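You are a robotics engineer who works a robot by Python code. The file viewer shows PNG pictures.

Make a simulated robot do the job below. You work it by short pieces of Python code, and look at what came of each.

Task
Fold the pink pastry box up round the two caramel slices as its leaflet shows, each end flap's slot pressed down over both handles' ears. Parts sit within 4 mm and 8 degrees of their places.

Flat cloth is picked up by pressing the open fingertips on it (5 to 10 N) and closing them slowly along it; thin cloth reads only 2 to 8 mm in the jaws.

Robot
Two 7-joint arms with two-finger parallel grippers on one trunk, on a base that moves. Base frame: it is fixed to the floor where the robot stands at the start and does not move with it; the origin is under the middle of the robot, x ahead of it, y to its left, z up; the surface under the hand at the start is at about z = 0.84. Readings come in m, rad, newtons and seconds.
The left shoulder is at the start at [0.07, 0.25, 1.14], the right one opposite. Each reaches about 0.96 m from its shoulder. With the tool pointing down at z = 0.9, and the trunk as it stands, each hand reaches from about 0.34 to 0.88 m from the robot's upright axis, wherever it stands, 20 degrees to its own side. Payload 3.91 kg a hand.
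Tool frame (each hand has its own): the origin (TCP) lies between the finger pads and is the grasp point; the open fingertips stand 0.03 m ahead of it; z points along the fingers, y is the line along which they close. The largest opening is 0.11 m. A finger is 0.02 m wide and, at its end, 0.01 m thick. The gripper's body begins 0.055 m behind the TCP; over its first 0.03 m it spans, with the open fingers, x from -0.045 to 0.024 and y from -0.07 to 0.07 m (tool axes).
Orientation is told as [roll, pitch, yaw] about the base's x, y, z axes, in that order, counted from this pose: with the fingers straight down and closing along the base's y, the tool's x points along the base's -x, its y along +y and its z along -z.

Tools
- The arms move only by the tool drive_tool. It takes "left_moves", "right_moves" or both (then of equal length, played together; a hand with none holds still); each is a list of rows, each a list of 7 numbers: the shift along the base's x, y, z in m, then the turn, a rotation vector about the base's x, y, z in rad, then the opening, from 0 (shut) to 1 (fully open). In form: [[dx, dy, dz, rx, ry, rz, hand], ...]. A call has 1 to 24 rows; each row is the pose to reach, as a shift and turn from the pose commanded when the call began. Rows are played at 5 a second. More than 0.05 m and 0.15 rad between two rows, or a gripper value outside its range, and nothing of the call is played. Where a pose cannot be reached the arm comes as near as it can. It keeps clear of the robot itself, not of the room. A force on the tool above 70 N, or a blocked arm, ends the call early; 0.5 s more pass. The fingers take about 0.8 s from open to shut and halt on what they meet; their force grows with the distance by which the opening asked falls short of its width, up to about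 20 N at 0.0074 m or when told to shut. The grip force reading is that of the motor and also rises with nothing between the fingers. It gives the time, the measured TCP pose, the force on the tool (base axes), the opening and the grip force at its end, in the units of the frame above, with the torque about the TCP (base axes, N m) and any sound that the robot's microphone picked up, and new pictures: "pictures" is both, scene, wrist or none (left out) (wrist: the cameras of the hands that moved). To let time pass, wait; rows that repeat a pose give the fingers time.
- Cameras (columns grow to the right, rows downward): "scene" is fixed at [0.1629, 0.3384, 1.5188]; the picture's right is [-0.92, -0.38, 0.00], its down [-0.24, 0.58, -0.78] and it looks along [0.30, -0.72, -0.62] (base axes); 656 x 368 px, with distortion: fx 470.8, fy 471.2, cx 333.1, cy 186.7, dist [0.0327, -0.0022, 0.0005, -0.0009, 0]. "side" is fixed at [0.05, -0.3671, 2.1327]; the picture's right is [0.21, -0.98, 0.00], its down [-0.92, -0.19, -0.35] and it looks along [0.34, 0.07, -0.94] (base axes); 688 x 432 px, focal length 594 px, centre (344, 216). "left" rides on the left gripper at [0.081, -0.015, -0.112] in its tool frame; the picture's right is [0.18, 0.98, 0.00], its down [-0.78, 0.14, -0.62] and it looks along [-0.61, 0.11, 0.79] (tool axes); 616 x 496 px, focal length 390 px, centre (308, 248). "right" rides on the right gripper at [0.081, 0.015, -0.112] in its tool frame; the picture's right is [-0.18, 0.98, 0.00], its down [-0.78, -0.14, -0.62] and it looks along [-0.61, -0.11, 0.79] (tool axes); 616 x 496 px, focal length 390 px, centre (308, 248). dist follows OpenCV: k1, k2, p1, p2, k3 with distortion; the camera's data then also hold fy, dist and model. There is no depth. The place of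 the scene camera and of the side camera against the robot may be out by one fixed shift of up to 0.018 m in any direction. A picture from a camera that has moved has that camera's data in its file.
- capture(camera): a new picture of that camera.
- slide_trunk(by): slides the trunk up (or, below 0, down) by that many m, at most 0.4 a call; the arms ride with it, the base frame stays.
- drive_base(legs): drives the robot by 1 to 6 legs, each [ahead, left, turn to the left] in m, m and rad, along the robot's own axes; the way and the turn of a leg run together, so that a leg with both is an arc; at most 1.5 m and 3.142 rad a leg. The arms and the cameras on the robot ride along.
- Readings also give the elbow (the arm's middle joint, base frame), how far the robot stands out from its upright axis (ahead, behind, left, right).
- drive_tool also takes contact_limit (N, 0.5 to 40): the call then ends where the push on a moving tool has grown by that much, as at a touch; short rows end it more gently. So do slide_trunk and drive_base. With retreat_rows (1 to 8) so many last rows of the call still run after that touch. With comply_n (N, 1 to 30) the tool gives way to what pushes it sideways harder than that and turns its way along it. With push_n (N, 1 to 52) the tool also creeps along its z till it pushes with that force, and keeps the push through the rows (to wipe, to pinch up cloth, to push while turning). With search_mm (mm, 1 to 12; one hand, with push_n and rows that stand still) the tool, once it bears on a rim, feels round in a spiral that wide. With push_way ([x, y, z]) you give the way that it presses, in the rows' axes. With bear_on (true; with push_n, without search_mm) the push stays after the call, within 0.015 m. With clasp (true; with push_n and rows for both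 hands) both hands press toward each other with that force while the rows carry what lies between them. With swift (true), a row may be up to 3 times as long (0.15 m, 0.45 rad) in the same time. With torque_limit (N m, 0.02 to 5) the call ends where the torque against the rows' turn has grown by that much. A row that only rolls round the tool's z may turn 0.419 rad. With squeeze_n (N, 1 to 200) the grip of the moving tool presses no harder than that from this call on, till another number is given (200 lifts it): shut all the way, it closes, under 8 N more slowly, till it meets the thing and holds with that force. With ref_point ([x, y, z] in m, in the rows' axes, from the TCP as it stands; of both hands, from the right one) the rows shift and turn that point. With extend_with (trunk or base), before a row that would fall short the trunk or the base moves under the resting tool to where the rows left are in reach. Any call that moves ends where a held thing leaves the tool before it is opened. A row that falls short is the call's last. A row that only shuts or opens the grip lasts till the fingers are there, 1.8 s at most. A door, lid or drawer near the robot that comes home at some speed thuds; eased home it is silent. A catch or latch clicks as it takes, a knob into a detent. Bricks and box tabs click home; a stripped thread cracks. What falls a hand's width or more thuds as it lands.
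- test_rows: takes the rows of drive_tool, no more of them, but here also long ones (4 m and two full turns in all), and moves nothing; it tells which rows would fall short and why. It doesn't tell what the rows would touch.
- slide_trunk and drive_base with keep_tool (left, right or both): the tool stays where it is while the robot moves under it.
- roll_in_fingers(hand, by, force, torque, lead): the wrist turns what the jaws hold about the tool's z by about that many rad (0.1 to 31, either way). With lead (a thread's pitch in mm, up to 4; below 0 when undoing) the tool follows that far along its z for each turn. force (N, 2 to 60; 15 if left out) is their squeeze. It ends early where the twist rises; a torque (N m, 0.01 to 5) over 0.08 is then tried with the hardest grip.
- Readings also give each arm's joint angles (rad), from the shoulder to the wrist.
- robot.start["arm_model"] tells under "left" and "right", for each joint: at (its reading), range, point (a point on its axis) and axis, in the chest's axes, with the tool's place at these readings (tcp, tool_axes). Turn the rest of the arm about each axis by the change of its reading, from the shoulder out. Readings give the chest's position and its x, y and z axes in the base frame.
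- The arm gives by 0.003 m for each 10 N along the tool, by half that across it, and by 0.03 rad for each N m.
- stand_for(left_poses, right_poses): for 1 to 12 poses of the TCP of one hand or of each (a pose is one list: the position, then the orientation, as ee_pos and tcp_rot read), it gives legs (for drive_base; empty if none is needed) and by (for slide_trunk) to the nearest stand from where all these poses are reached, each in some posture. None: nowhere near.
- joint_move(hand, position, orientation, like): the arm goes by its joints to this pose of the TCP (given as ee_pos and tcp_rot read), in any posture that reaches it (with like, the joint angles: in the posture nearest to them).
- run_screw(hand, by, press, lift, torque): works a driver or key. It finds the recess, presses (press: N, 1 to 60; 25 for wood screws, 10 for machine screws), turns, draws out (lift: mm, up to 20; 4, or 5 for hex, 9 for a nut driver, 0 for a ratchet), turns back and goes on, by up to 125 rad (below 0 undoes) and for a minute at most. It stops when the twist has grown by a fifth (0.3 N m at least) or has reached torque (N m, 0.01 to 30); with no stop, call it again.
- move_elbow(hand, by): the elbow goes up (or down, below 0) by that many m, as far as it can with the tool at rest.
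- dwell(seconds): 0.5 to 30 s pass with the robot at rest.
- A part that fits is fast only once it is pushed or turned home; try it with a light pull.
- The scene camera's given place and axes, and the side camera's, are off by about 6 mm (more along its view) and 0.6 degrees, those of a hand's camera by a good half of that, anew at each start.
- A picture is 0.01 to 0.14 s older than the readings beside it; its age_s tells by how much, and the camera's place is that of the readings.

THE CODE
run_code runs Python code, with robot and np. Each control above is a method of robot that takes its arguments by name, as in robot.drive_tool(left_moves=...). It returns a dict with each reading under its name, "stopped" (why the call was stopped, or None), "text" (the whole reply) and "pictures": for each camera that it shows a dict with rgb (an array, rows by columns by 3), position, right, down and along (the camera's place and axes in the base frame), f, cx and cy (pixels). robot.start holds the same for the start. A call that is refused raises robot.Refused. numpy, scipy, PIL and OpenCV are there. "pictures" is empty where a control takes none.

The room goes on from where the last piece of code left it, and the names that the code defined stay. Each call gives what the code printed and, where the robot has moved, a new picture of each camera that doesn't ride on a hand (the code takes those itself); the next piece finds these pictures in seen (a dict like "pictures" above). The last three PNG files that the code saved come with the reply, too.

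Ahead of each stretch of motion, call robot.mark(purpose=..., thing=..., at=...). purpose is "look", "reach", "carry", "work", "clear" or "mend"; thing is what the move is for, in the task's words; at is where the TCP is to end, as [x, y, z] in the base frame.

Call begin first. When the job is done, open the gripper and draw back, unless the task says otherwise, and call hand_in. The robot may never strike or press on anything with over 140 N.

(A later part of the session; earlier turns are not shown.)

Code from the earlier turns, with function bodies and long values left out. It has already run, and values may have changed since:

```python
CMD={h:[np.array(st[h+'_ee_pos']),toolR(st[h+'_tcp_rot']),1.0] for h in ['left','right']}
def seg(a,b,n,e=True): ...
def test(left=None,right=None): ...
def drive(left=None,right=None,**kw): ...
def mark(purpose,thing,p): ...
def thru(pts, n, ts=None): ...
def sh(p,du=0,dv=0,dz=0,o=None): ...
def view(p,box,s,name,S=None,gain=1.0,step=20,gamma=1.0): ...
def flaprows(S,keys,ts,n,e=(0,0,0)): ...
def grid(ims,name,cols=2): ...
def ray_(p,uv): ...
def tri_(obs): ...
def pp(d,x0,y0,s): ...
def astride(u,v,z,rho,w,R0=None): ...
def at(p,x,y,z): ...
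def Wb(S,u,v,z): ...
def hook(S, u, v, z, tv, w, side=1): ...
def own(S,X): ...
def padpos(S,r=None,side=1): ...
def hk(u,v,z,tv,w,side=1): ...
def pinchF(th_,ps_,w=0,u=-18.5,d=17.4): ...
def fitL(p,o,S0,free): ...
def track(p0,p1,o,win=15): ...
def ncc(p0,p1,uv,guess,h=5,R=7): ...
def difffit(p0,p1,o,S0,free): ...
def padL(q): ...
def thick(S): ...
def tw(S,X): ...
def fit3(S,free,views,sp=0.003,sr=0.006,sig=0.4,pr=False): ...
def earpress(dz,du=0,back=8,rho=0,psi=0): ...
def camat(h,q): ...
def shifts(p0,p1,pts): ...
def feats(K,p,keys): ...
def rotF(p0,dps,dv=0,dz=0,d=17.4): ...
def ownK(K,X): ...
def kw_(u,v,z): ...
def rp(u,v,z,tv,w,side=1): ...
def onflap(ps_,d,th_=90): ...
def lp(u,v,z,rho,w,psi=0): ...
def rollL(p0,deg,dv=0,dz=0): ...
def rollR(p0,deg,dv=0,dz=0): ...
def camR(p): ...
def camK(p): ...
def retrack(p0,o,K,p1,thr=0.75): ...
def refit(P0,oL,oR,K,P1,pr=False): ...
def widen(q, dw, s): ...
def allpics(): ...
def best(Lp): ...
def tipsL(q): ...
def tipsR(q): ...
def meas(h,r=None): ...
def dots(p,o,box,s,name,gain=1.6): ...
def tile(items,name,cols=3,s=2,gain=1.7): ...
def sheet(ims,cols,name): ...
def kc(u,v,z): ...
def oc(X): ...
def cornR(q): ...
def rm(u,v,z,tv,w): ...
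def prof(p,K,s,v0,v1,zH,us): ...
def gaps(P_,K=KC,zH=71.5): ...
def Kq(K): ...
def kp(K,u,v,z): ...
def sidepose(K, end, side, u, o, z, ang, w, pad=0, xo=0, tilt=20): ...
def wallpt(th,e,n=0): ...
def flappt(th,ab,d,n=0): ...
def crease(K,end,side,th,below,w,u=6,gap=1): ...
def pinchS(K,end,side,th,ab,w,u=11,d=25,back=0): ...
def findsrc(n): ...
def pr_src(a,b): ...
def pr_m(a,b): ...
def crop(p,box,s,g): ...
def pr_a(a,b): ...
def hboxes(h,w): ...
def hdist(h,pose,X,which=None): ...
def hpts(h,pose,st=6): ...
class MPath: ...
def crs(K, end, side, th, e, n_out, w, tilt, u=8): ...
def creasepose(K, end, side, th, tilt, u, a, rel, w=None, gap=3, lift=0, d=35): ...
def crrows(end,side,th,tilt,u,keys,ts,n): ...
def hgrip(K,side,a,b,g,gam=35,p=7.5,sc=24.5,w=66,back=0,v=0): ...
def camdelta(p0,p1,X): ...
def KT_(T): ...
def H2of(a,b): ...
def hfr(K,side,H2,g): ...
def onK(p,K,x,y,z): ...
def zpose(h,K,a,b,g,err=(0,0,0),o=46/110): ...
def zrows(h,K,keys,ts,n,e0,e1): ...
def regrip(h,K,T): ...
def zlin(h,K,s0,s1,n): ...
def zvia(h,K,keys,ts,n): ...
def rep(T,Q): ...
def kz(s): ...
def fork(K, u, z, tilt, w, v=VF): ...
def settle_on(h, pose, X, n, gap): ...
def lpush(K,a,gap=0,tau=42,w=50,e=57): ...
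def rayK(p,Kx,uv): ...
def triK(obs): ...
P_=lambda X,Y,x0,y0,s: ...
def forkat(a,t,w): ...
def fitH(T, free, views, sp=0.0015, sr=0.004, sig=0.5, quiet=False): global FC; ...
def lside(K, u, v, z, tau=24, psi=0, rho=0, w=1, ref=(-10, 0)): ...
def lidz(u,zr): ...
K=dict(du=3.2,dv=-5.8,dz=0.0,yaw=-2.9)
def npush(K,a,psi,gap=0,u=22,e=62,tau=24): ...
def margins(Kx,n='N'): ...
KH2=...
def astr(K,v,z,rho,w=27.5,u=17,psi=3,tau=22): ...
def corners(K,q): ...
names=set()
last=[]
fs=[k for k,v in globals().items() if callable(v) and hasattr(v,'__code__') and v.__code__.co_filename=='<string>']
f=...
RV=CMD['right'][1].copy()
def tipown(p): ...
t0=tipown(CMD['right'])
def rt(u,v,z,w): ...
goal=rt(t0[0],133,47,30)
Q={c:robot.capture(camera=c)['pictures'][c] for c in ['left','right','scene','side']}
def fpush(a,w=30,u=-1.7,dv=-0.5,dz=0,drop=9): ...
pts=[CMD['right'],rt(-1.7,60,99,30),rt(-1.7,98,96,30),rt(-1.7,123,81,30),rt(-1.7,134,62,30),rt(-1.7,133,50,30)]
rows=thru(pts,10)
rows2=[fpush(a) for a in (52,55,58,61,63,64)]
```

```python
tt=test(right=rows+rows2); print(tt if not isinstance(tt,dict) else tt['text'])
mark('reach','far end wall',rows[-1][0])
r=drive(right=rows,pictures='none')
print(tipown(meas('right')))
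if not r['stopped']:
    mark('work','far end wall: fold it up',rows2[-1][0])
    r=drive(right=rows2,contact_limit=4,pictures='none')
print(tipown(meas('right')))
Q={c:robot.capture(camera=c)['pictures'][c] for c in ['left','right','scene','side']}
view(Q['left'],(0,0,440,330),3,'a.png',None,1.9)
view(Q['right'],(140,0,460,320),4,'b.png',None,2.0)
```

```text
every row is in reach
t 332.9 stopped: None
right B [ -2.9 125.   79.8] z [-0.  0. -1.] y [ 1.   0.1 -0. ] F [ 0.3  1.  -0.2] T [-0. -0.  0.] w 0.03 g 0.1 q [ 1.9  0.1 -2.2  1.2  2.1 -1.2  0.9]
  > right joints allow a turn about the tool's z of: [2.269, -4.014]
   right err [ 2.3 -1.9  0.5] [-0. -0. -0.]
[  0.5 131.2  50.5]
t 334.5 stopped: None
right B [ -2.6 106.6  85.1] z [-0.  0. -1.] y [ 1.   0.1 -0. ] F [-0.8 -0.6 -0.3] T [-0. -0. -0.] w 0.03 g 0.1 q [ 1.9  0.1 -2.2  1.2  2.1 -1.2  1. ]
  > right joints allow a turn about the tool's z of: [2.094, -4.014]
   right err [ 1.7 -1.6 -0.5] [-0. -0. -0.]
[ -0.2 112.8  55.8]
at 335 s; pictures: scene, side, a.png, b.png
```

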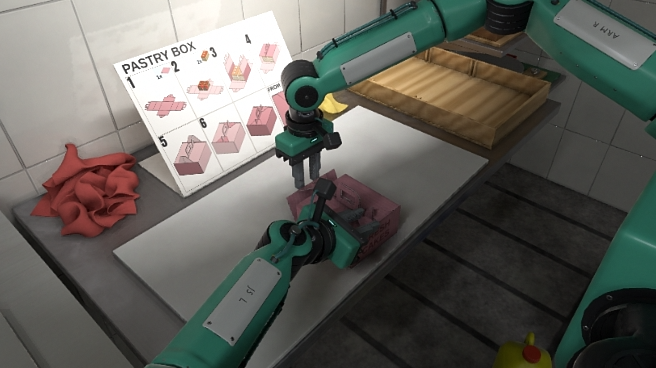

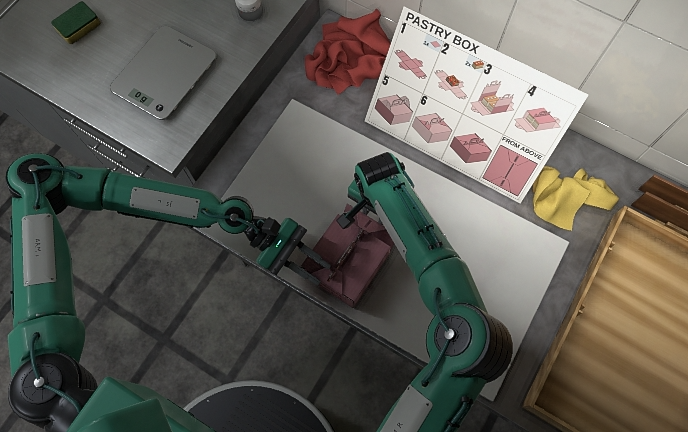

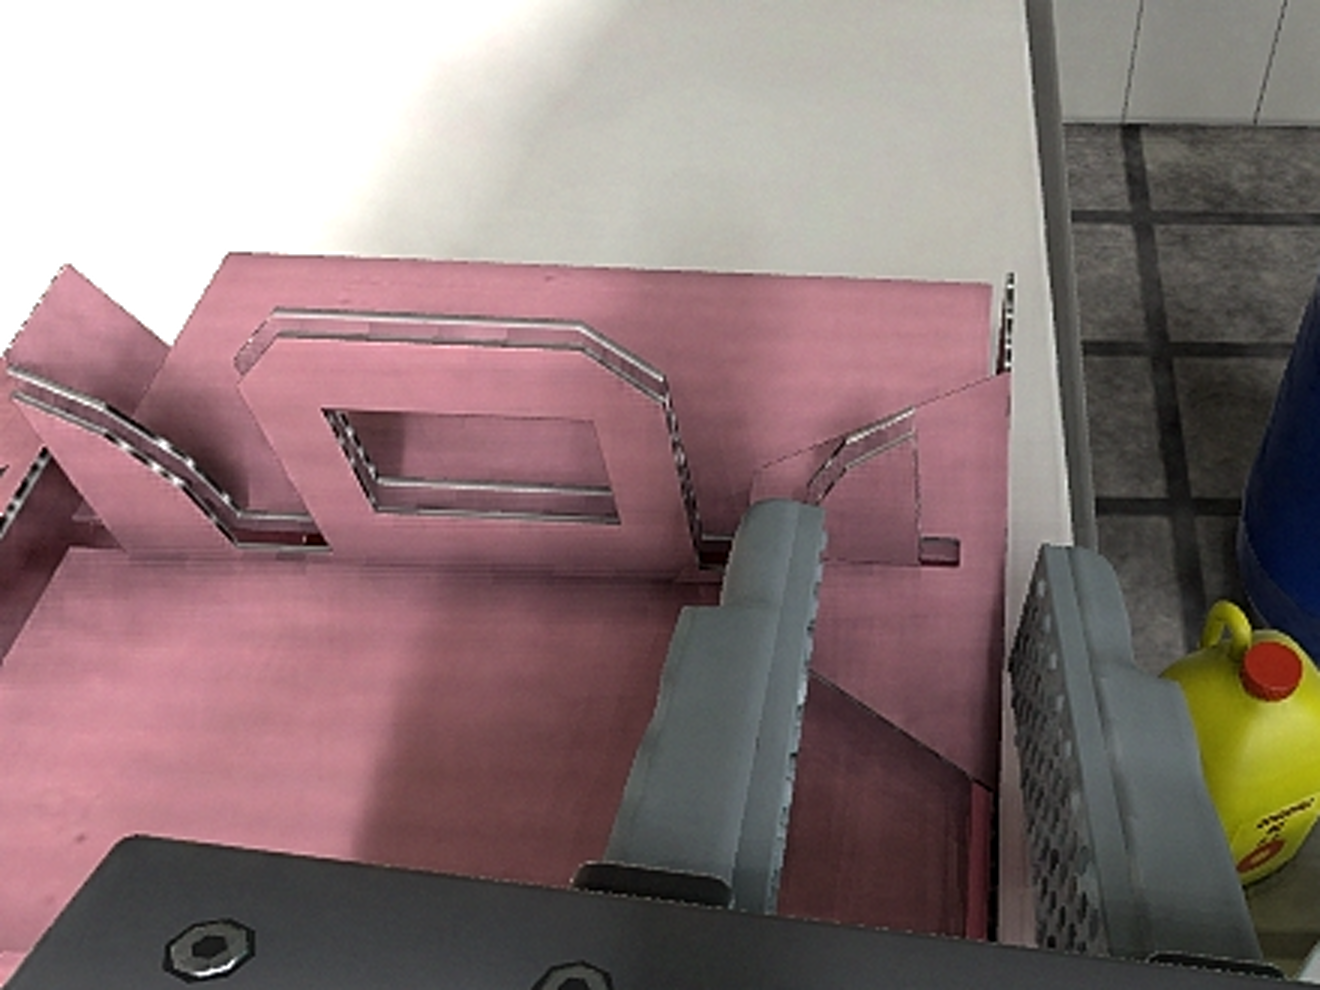

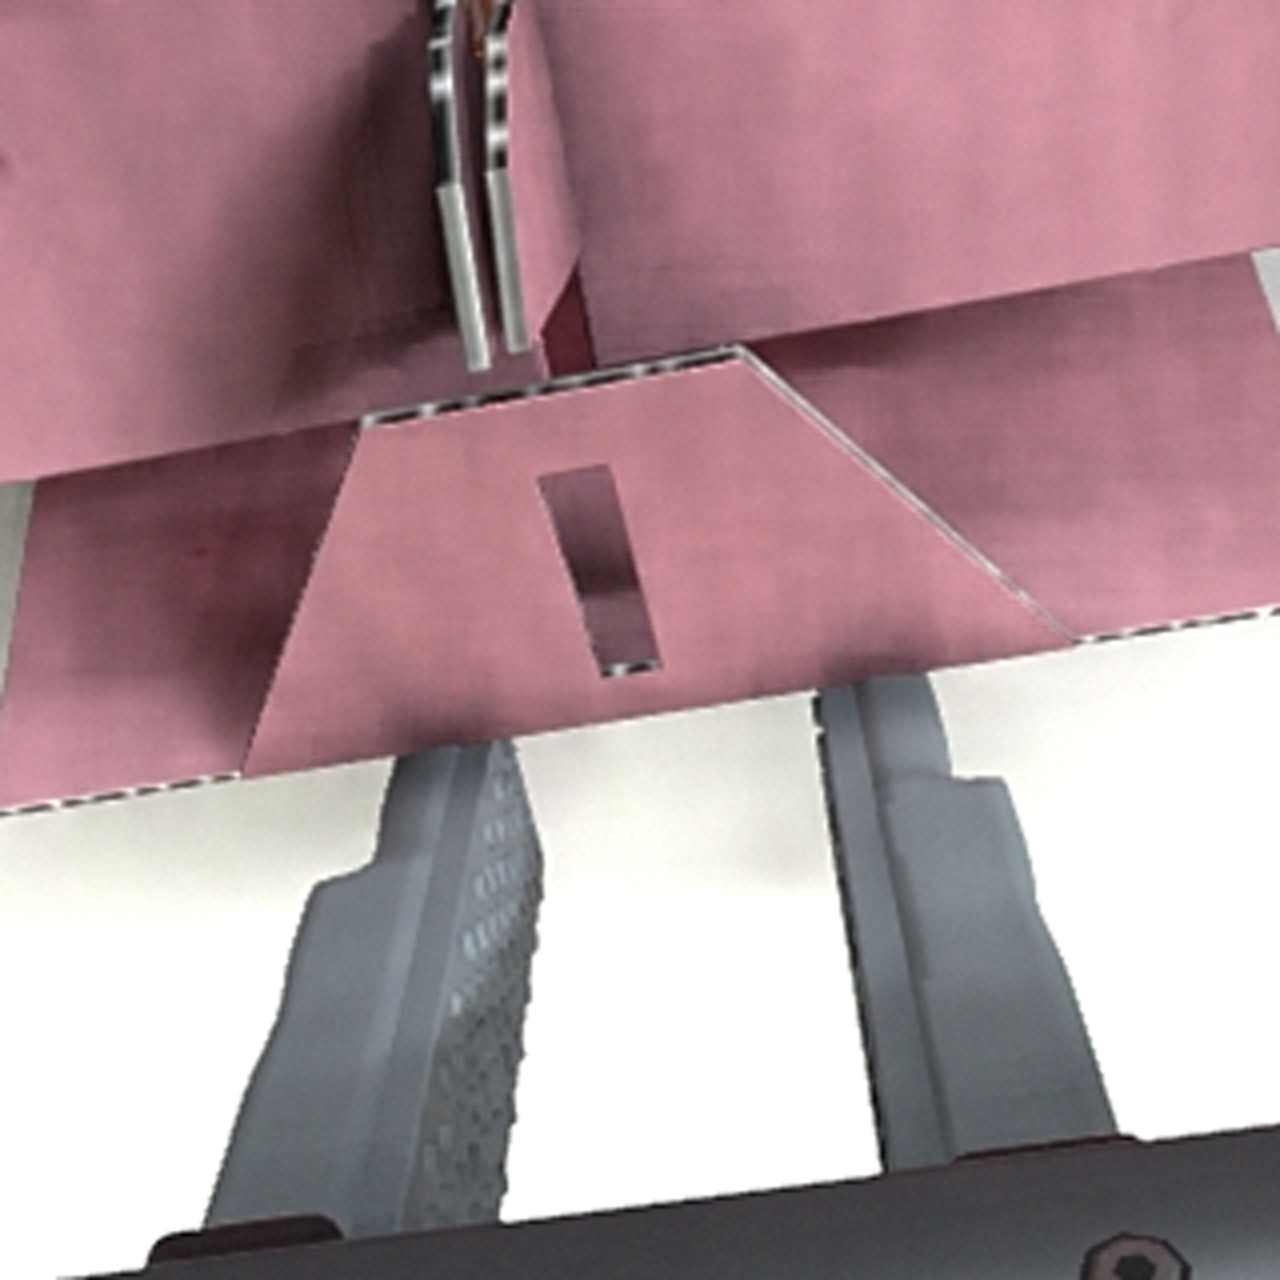

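```python
oL=pp({('w',-1,1,1):(230,252),('w',-1,-1,1):(991,285),('ew',-1,-1,0):(1010,273),('ew',-1,1,0):(68,264),('fb',-1,-1,1):(1008,374),('fb',1,-1,1):(972,779),
('ear',1,1,1):(13,400),('ear',-1,1,1):(10,366),('ear',1,-1,1):(915,437),('ear',-1,-1,1):(913,410),('hole0',1,1,1):(376,513),('hole0',1,-1,1):(620,524),
('hole1',1,1,1):(323,408),('hole1',1,-1,1):(598,418),('top',1,1,1):(274,338),('top',1,-1,1):(581,350),('ch',1,1,1):(238,383),('ch',1,-1,1):(663,404),('ein',1,1,1):(235,547),
('s0',1,-1,1):(960,566),('s0',-1,-1,1):(959,538)},0,0,3)
oR=pp({('ft',-1,1,1):(365,430),('ft',1,1,1):(741,360),('fb',-1,1,1):(243,777),('fb',1,1,1):(1077,643),('s1',-1,1,1):(538,478),('s1',1,1,1):(607,464),
('s0',-1,1,1):(603,679),('s0',1,1,1):(662,668),('ear',-1,1,1):(470,372),('ear',1,1,1):(527,351)},140,0,4)
S0=dict(KH2); S0.update(zL=67,zR=67,uL=2,uR=-2,eF=65,fF=155,fN=180,gL=92,gR=92)
res=fit3(S0,['du','dv','dz','yaw','uL','uR','zL','zR','gL','gR','eN','fN','eF','fF'],[(Q['left'],oL),(Q['right'],oR)],pr=True)
print(type(res)); 
KI=res if isinstance(res,dict) else res[0]
margins(KI,'F')
```

```text
rms 1.43 {'du': '3.3+-2.2', 'dv': '-6.2+-2.2', 'dz': '0.4+-2.2', 'yaw': '-3.0+-0.3', 'uL': '1.6+-0.4', 'uR': '3.5+-0.4', 'zL': '66.9+-0.5', 'zR': '69.2+-0.5', 'gL': '92.5+-0.5', 'gR': '93.7+-0.8', 'eN': '88.4+-0.1', 'fN': '177.5+-3.0', 'eF': '65.5+-0.3', 'fF': '153.9+-0.5'} [-0.5 -0.1 -0.1 -0.6  1.1  0.2  0.5  0.1  0.1 -0.3  0.6 -0.4]
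[(('w', -1, 1, 1), [1.2, 0.3]), (('fb', -1, -1, 1), [0.1, -0.9]), (('fb', 1, -1, 1), [8.6, 3.2]), (('ear', 1, 1, 1), [-0.5, -1.1]), (('ear', 1, -1, 1), [-1.3, 0.1]), (('ear', -1, -1, 1), [-0.1, -1.0]), (('hole0', 1, -1, 1), [1.2, 0.0]), (('hole1', 1, 1, 1), [-1.7, -1.5]), (('hole1', 1, -1, 1), [-1.8, -0.7]), (('ch', 1, 1, 1), [0.2, 2.7]), (('ch', 1, -1, 1), [0.8, 2.1]), (('ein', 1, 1, 1), [1.0, 0.8]), (('s0', 1, -1, 1), [-1.3, -0.0]), (('ft', -1, 1, 1), [-0.8, 1.0]), (('fb', 1, 1, 1), [-0.3, 0.9]), (('s1', -1, 1, 1), [-0.6, -1.3]), (('s1', 1, 1, 1), [-0.1, -1.0]), (('s0', -1, 1, 1), [0.1, -0.9])]
<class 'dict'>
rel 88.4 flap tip radius 82.9 ear radii [97.9, 100.2] tips u [0.24, -1.55]
at 335 s; pictures: none, as the robot has not moved
```

```python
A2=astr(K,-43.6,62.6,10)
rows=thru([CMD['left'],astr(K,-43.9,70,10),A2],6)
print(test(left=rows)); print([hh(q,CMD['right']) for q in rows])
mark('work','near end flap: press it down to lower the ears for the far slot',A2[0])
r=drive(left=rows,contact_limit=4,pictures='none')
print(corners(K,meas('left')))
Q={c:robot.capture(camera=c)['pictures'][c] for c in ['left','right','scene','side']}
view(Q['left'],(0,0,440,330),3,'a.png',None,1.9)
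view(Q['right'],(140,0,460,320),4,'b.png',None,2.0)
```

```text
every row is in reach
[62.3, 63.1, 64.0, 65.3, 66.9, 68.9]
t 336.5 stopped: stopped in row 6 (left hand): the force on the tool changed by as much as was asked; the commanded pose now lies on the row's line, as far along as the tool got
left B [ 47.1 -65.8  80.6] z [-0.9  0.  -0.4] y [ 0.1 -1.  -0.2] F [0.3 1.4 0.3] T [-0. -0.  0.] w 0.0279 g 0.2 q [ 1.4  0.9 -1.7  2.  -0.7  0.4 -1.4]
  > left joints allow a turn about the tool's z of: [1.92, -5.76]
  > stopped in row 6 (left hand): the force on the tool changed by as much as was asked; the commanded pose now lies on the row's line, as far along as the tool got
   left err [-0.3 -2.   0.6] [-0. -0.  0.]
[array([ 16.3, -45.4,  63.6]), array([ 16.6, -72.9,  59.1])]
at 336 s; pictures: scene, side, a.png, b.png
```

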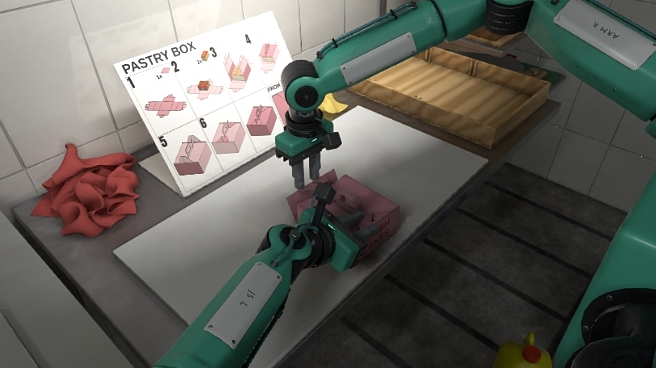

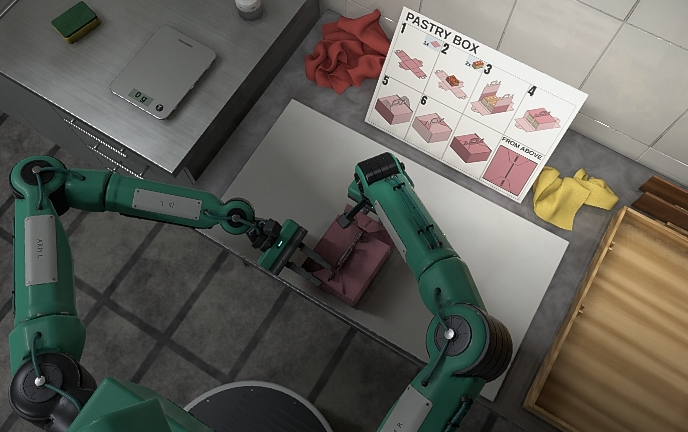

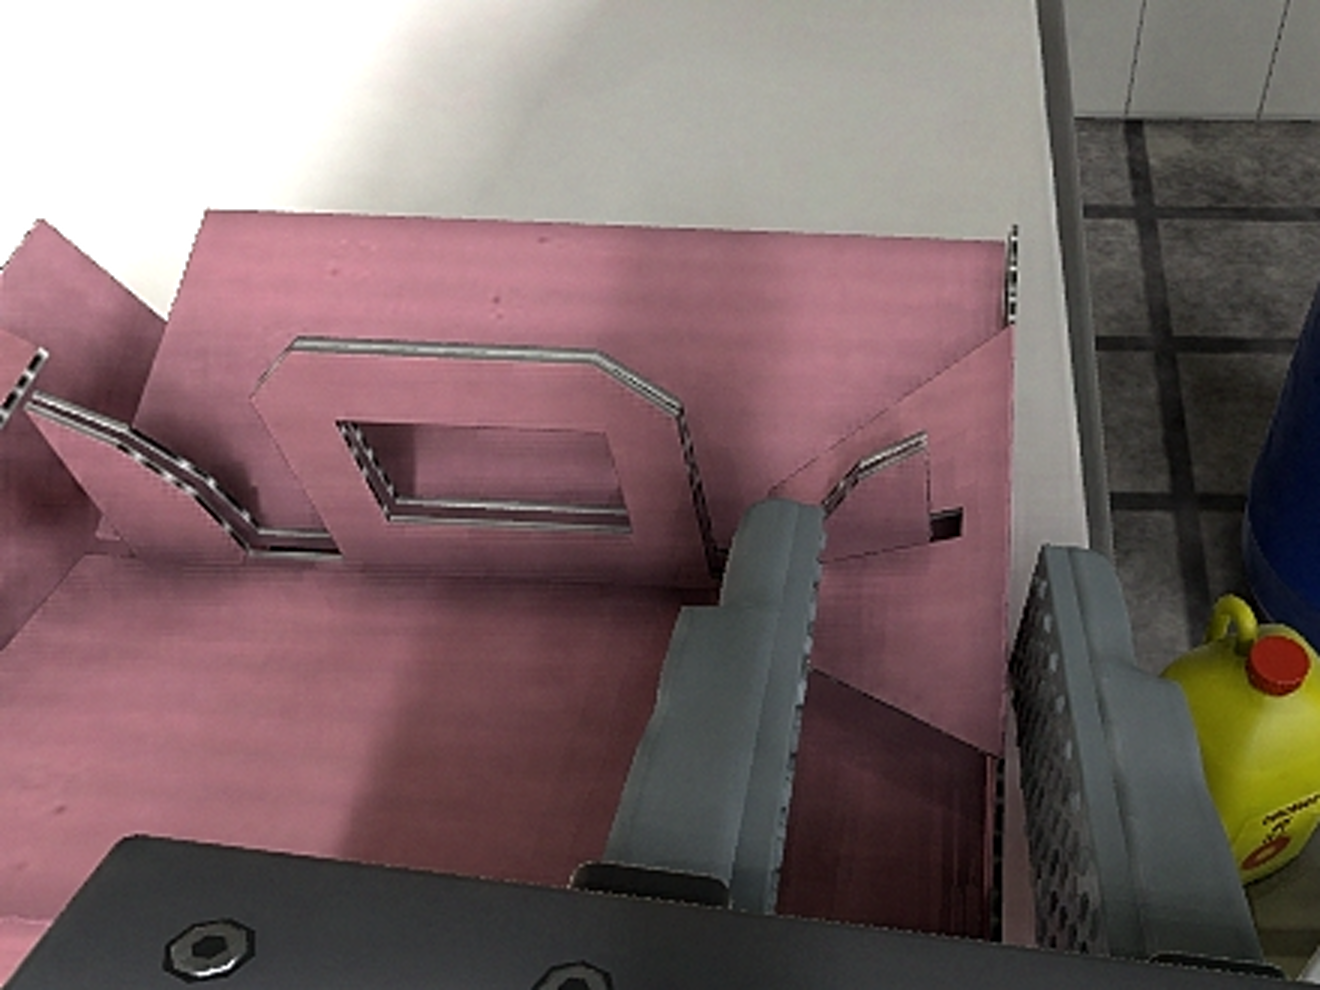

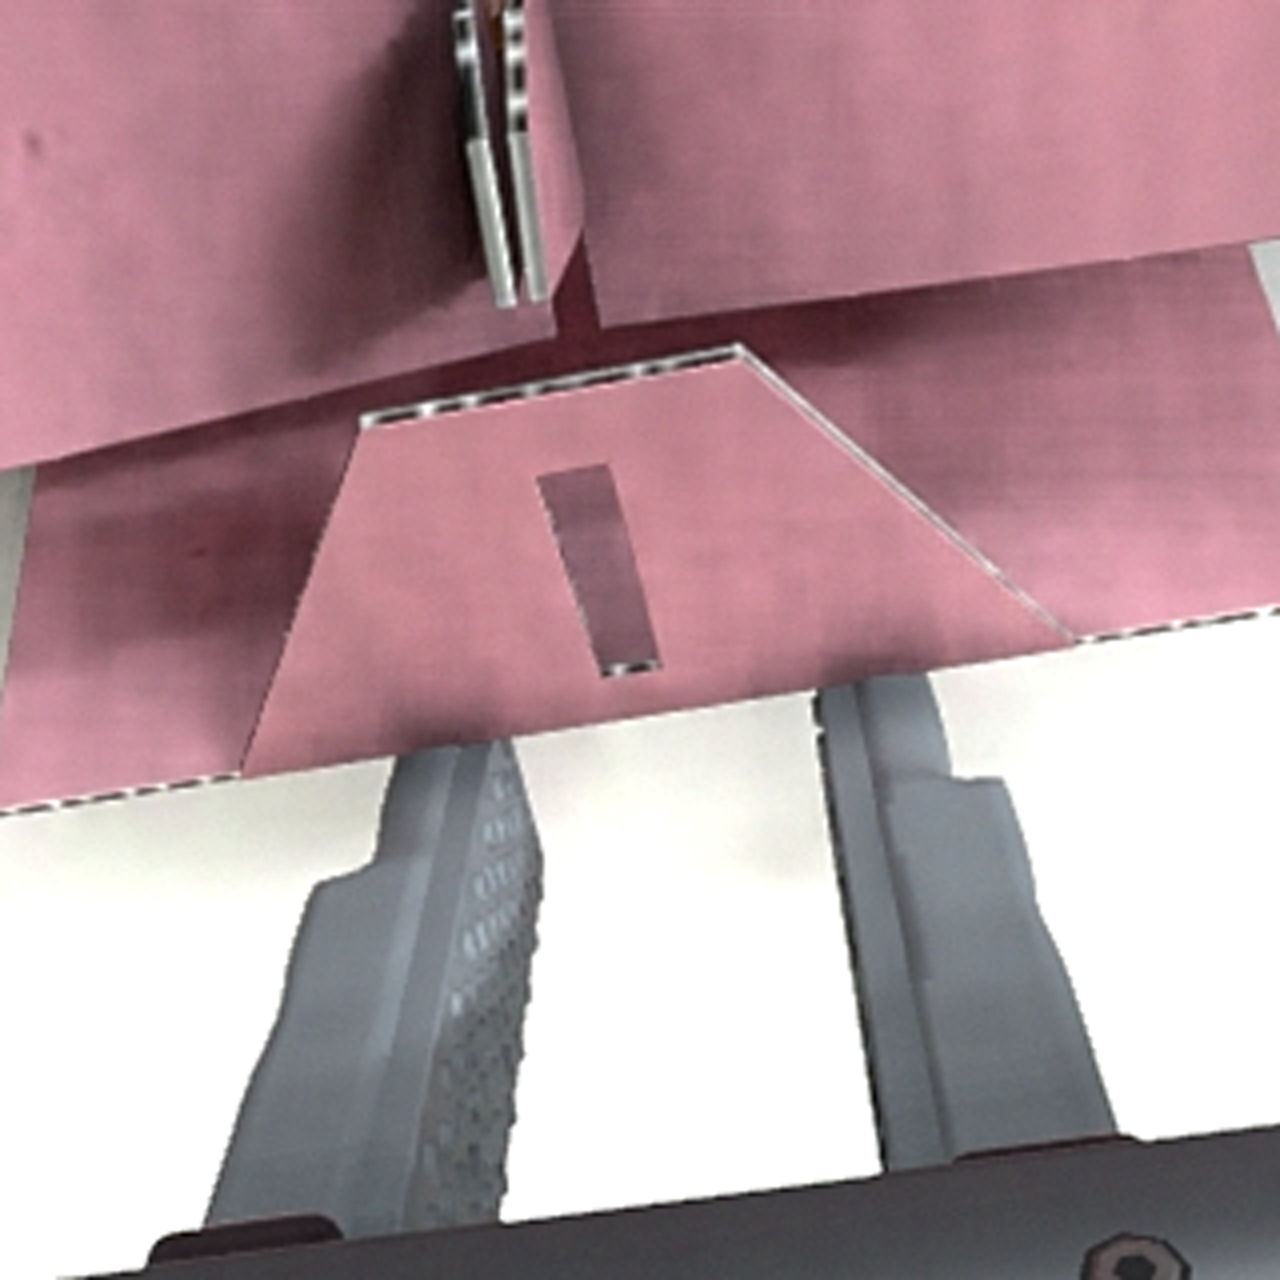

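```python
oL=pp({('w',-1,1,1):(206,210),('ew',-1,-1,0):(1014,226),('ew',-1,1,0):(41,219),('fb',-1,-1,1):(1012,326),
('ear',1,1,1):(27,407),('ear',-1,1,1):(32,392),('ear',1,-1,1):(925,446),('ear',-1,-1,1):(925,433),('hole0',1,1,1):(389,521),('hole0',1,-1,1):(631,534),
('hole1',1,1,1):(335,421),('hole1',1,-1,1):(607,432),('top',1,1,1):(291,351),('top',1,-1,1):(596,364),('ein',1,1,1):(246,558),
('s0',1,-1,1):(961,535),('s0',-1,-1,1):(962,508),('ft',-1,1,1):(41,347)},0,0,3)
oR=pp({('ft',-1,1,1):(365,430),('ft',1,1,1):(741,360),('fb',-1,1,1):(243,777),('fb',1,1,1):(1077,643),('s1',-1,1,1):(538,478),('s1',1,1,1):(607,464),
('s0',-1,1,1):(603,679),('s0',1,1,1):(662,668),('ear',-1,1,1):(498,308),('ear',1,1,1):(547,299),('lid',1,1,1):(601,329),('lid',-1,1,1):(556,337)},140,0,4)
S0=dict(KI); S0.update(zL=57,zR=57,fN=200)
KJ=fit3(S0,['du','dv','dz','yaw','uL','uR','zL','zR','gL','gR','eN','fN','eF','fF'],[(Q['left'],oL),(Q['right'],oR)],pr=True)
margins(KJ,'F')
print(r['text'])
view(Q['left'],(230,60,400,320),5,'a.png',None,2.2)
```

```text
Traceback (most recent call last):
  File "code251", line 9, in <module>
    KJ=fit3(S0,['du','dv','dz','yaw','uL','uR','zL','zR','gL','gR','eN','fN','eF','fF'],[(Q['left'],oL),(Q['right'],oR)],pr=True)
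  File "code110", line 34, in fit3
    s=least_squares(f,np.r_[[S[k] for k in free],np.zeros(6*len(views))],loss='soft_l1',f_scale=2);T=mk(s.x)
  File "code110", line 32, in f
    X,nn=m[k[:3]];r+=list((proj(q,tw(T,X+nn*TK/2*k[3]))-uv)/sig)
         ~^^^^^^^
KeyError: ('lid', 1, 1)
at 336 s; pictures: none, as the robot has not moved
```

```python
oR={k:v for k,v in oR.items() if k[0]!='lid'}
KJ=fit3(S0,['du','dv','dz','yaw','uL','uR','zL','zR','gL','gR','eN','fN','eF','fF'],[(Q['left'],oL),(Q['right'],oR)],pr=True)
margins(KJ,'F')
print(sorted(set(k[0] for k in thick(KJ))))
print(r['text'])
view(Q['left'],(230,60,400,320),5,'a.png',None,2.2)
```

```text
rms 0.72 {'du': '3.3+-2.2', 'dv': '-6.4+-2.2', 'dz': '-0.4+-2.2', 'yaw': '-2.9+-0.3', 'uL': '2.3+-0.3', 'uR': '2.8+-0.5', 'zL': '56.9+-0.4', 'zR': '57.0+-0.4', 'gL': '92.7+-0.4', 'gR': '93.9+-1.0', 'eN': '89.4+-0.1', 'fN': '196.2+-2.6', 'eF': '65.0+-0.2', 'fF': '154.3+-0.4'} [-0.5 -0.   0.2  1.1  1.   0.   0.5  0.  -0.2 -0.3  0.2 -0.2]
[(('w', -1, 1, 1), [1.6, 0.5]), (('ew', -1, 1, 0), [-1.3, -0.2]), (('ear', -1, 1, 1), [1.2, -0.2]), (('ear', 1, -1, 1), [-0.5, 1.1]), (('hole0', 1, -1, 1), [1.6, -0.0]), (('hole1', 1, 1, 1), [-0.8, -1.8]), (('hole1', 1, -1, 1), [-0.1, -1.3]), (('ein', 1, 1, 1), [1.4, 0.2]), (('fb', -1, 1, 1), [0.2, 1.0]), (('fb', 1, 1, 1), [-0.4, 1.0]), (('s1', -1, 1, 1), [-0.6, -1.6]), (('s1', 1, 1, 1), [-0.1, -1.2])]
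rel 89.3 flap tip radius 82.4 ear radii [87.9, 88.1] tips u [0.92, -0.72]
['b', 'ch', 'ear', 'ein', 'eroot', 'ew', 'fb', 'ft', 'hole0', 'hole1', 'hroot', 's0', 's1', 'top', 'w']
time: 336.5
left_ee_pos: [0.3529, -0.2217, 0.9337]
left_tcp_rot: [-0.425, 1.166, 0.789]
left_contact_force: [1.4, -0.2, 0.3]
left_wrist_torque: [-0.03, -0.01, 0.02]
left_grip_width: 0.0279
left_finger_force: 0.2
left_joint angles: [1.381, 0.873, -1.716, 1.997, -0.672, 0.421, -1.433]
left_elbow: [0.36, 0.3019, 1.089]
right_ee_pos: [0.5002, -0.3243, 0.9381]
right_tcp_rot: [-0.003, -0.008, -0.379]
right_contact_force: [0.2, 0.2, 0.1]
right_wrist_torque: [-0.02, -0.01, -0.02]
right_grip_width: 0.03
right_finger_force: 0.1
right_joint angles: [1.911, 0.093, -2.183, 1.243, 2.107, -1.173, 0.983]
right_elbow: [0.2019, -0.5008, 1.2622]
left joints allow a turn about the tool's z of: [1.92, -5.76]
trunk travel left (down, up): [-0.577, 0.363]
robot x, y, heading: [-0.1372, -0.1041, -0.333]
stands out: [0.731, 0.29, 0.619, 0.354]
chest position: [-0.1342, -0.1023, 1.1418]
chest axes: [[0.9457, -0.3251, -0.0043], [0.3251, 0.9457, -0.0011], [0.0044, -0.0004, 1.0]]
stopped in row 6 (left hand): the force on the tool changed by as much as was asked; the commanded pose now lies on the row's line, as far along as the tool got
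at 336 s; pictures: a.png
```

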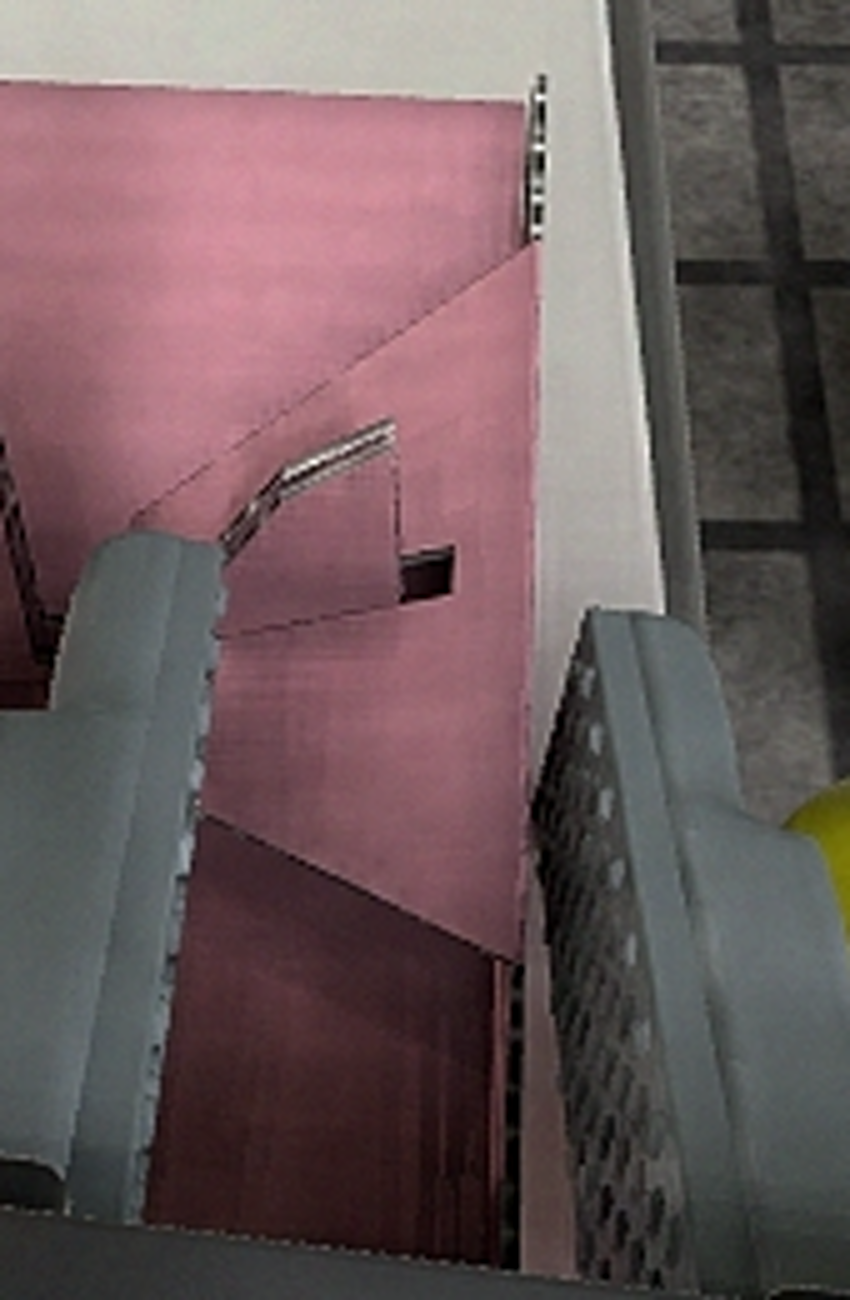

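```python
d=robot.dwell(seconds=0.6); print([l for l in d['text'].split('\n') if 'force' in l])
c=corners(K,CMD['left']); print(c)
A3=sh(CMD['left'],0,0.2,-4.6)
mark('work','near end flap: press it down to lower the ears for the far slot',A3[0])
r=drive(left=seg(CMD['left'],A3,4),contact_limit=6,pictures='none')
print(corners(K,meas('left')))
Q={c:robot.capture(camera=c)['pictures'][c] for c in ['left','right','scene','side']}
view(Q['left'],(0,0,440,330),3,'a.png',None,1.9)
view(Q['right'],(140,0,460,320),4,'b.png',None,2.0)
```

```text
['left_contact_force: [1.2, 0.3, 0.8]', 'left_mean force: [0.75, 0.66, 0.84]', 'left_finger_force: 0.7', 'right_contact_force: [-0.7, -0.2, -0.4]', 'right_mean force: [0.18, -0.25, -0.26]', 'right_finger_force: 0.2']
[array([ 16.3, -45.5,  63.6]), array([ 16.6, -72.7,  59.1])]
t 338.9 stopped: stopped in row 4 (left hand): the force on the tool changed by as much as was asked; the commanded pose now lies on the row's line, as far along as the tool got
left B [ 45.6 -64.6  78.2] z [-0.9  0.  -0.4] y [ 0.1 -1.  -0.2] F [-1.3 -0.3  1. ] T [-0.  0. -0.] w 0.0278 g 1.0 q [ 1.4  0.9 -1.7  2.  -0.7  0.4 -1.4]
  > left joints allow a turn about the tool's z of: [1.92, -5.76]
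  > stopped in row 4 (left hand): the force on the tool changed by as much as was asked; the commanded pose now lies on the row's line, as far along as the tool got
   left err [-1.5  1.   2.2] [-0. -0. -0.]
[array([ 14.8, -44.1,  61.5]), array([ 15.1, -71.5,  56.8])]
at 339 s; pictures: scene, side, a.png, b.png
```

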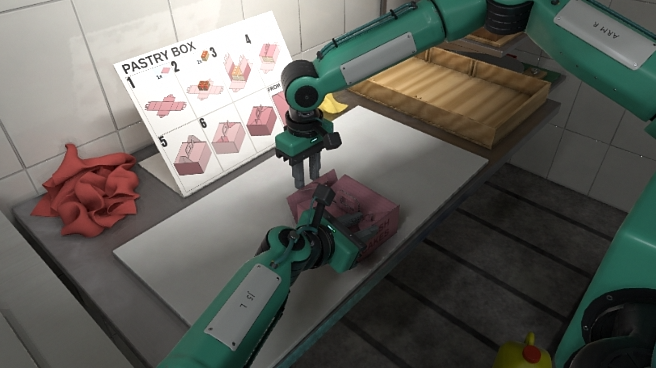

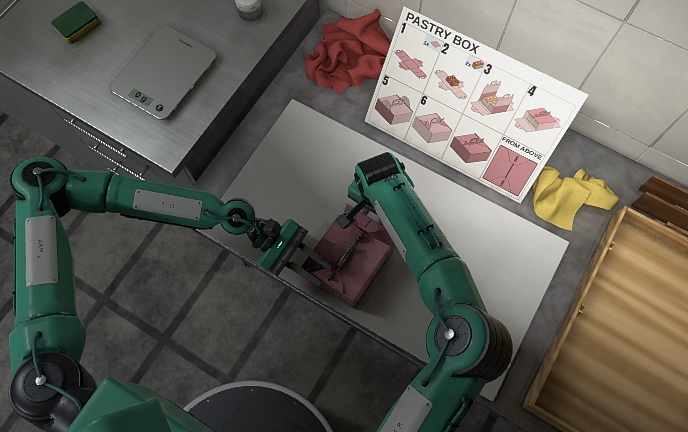

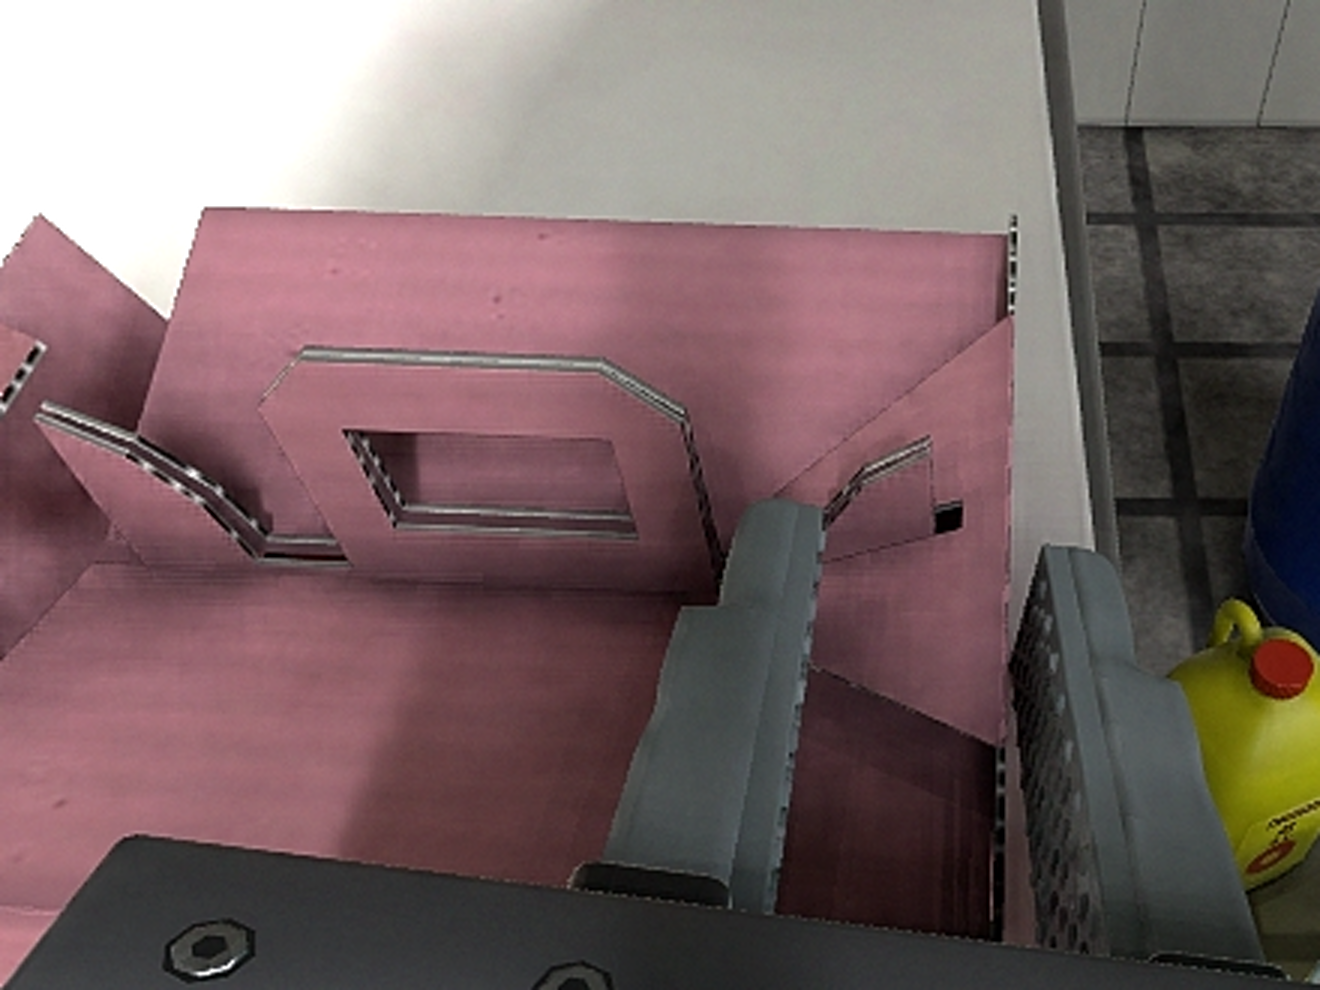

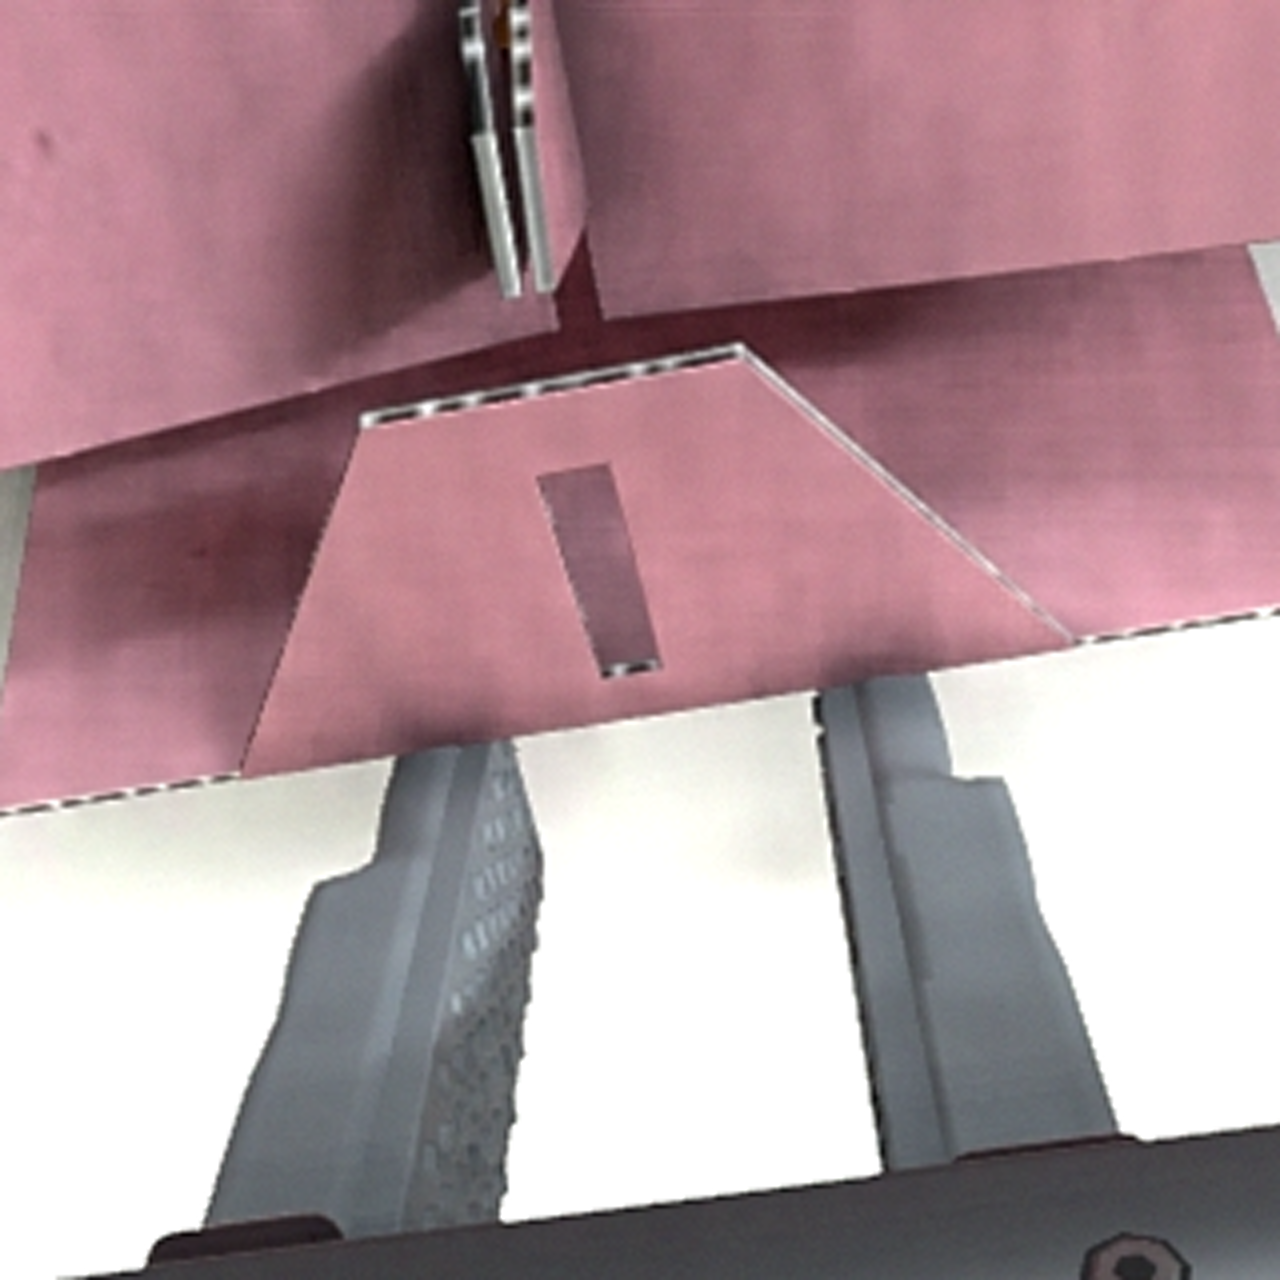

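```python
oL=pp({('w',-1,1,1):(203,208),('ew',-1,-1,0):(1013,215),('ew',-1,1,0):(39,214),('fb',-1,-1,1):(1011,316),
('ear',1,1,1):(36,417),('ear',-1,1,1):(42,402),('ear',1,-1,1):(929,451),('ear',-1,-1,1):(929,438),('hole0',1,1,1):(394,528),('hole0',1,-1,1):(637,540),
('hole1',1,1,1):(342,429),('hole1',1,-1,1):(612,439),('top',1,1,1):(299,361),('top',1,-1,1):(602,373),('ein',1,1,1):(256,564),
('s0',1,-1,1):(961,529),('s0',-1,-1,1):(962,501),('ft',-1,1,1):(40,341)},0,0,3)
oR=pp({('ft',-1,1,1):(365,430),('ft',1,1,1):(742,360),('fb',-1,1,1):(243,777),('fb',1,1,1):(1076,643),('s1',-1,1,1):(537,477),('s1',1,1,1):(608,463),
('s0',-1,1,1):(603,679),('s0',1,1,1):(662,668),('ear',-1,1,1):(503,299),('ear',1,1,1):(556,290)},140,0,4)
FREE=['du','dv','dz','yaw','uL','uR','zL','zR','gL','gR','eN','fN','eF','fF']
KJ=fit3(KJ,FREE,[(Q['left'],oL),(Q['right'],oR)],pr=True)
margins(KJ,'F')
m=thick(KJ)
for k in [('s1',1,-1),('s0',1,-1),('ein',1,-1),('ft',1,-1),('ew',1,-1),('w',1,-1)]: print(k,m[k][0])
view(Q['left'],(230,60,400,320),5,'a.png',None,2.2)
view(Q['side'],(270,180,420,330),7,'b.png',None,2.0)
view(Q['scene'],(270,150,420,280),7,'c.png',None,2.0)
```

```text
rms 0.67 {'du': '3.8+-2.2', 'dv': '-6.9+-2.2', 'dz': '-1.0+-2.3', 'yaw': '-2.8+-0.3', 'uL': '2.4+-0.3', 'uR': '2.3+-0.5', 'zL': '54.1+-0.4', 'zR': '54.0+-0.4', 'gL': '92.2+-0.5', 'gR': '93.1+-1.0', 'eN': '90.0+-0.1', 'fN': '202.0+-2.5', 'eF': '65.1+-0.2', 'fF': '154.6+-0.4'} [-0.2 -0.3  0.4  2.   0.7 -0.1  0.2  0.3 -0.4 -0.2 -0.2  0.1]
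[(('w', -1, 1, 1), [1.4, 0.5]), (('ew', -1, 1, 0), [-1.2, -0.2]), (('ear', -1, 1, 1), [1.5, -0.3]), (('ear', 1, -1, 1), [-0.6, 1.5]), (('hole0', 1, -1, 1), [1.4, -0.1]), (('hole1', 1, 1, 1), [-0.9, -1.5]), (('hole1', 1, -1, 1), [-0.0, -1.1]), (('fb', -1, 1, 1), [0.2, 1.1]), (('fb', 1, 1, 1), [-0.3, 1.1]), (('s1', -1, 1, 1), [-0.3, -1.4]), (('s1', 1, 1, 1), [-0.3, -1.1])]
rel 89.5 flap tip radius 82.3 ear radii [85.2, 85.1] tips u [1.28, -0.69]
('s1', 1, -1) [  2.8 -41.9  60.5]
('s0', 1, -1) [  2.8 -65.5  70.1]
('ein', 1, -1) [  2.4 -43.3  56.1]
('ft', 1, -1) [ 14.1 -35.7  58. ]
('ew', 1, -1) [ 66.3 -72.   72.7]
('w', 1, -1) [ 66.4 -70.6  67.3]
at 339 s; pictures: a.png, b.png, c.png
```

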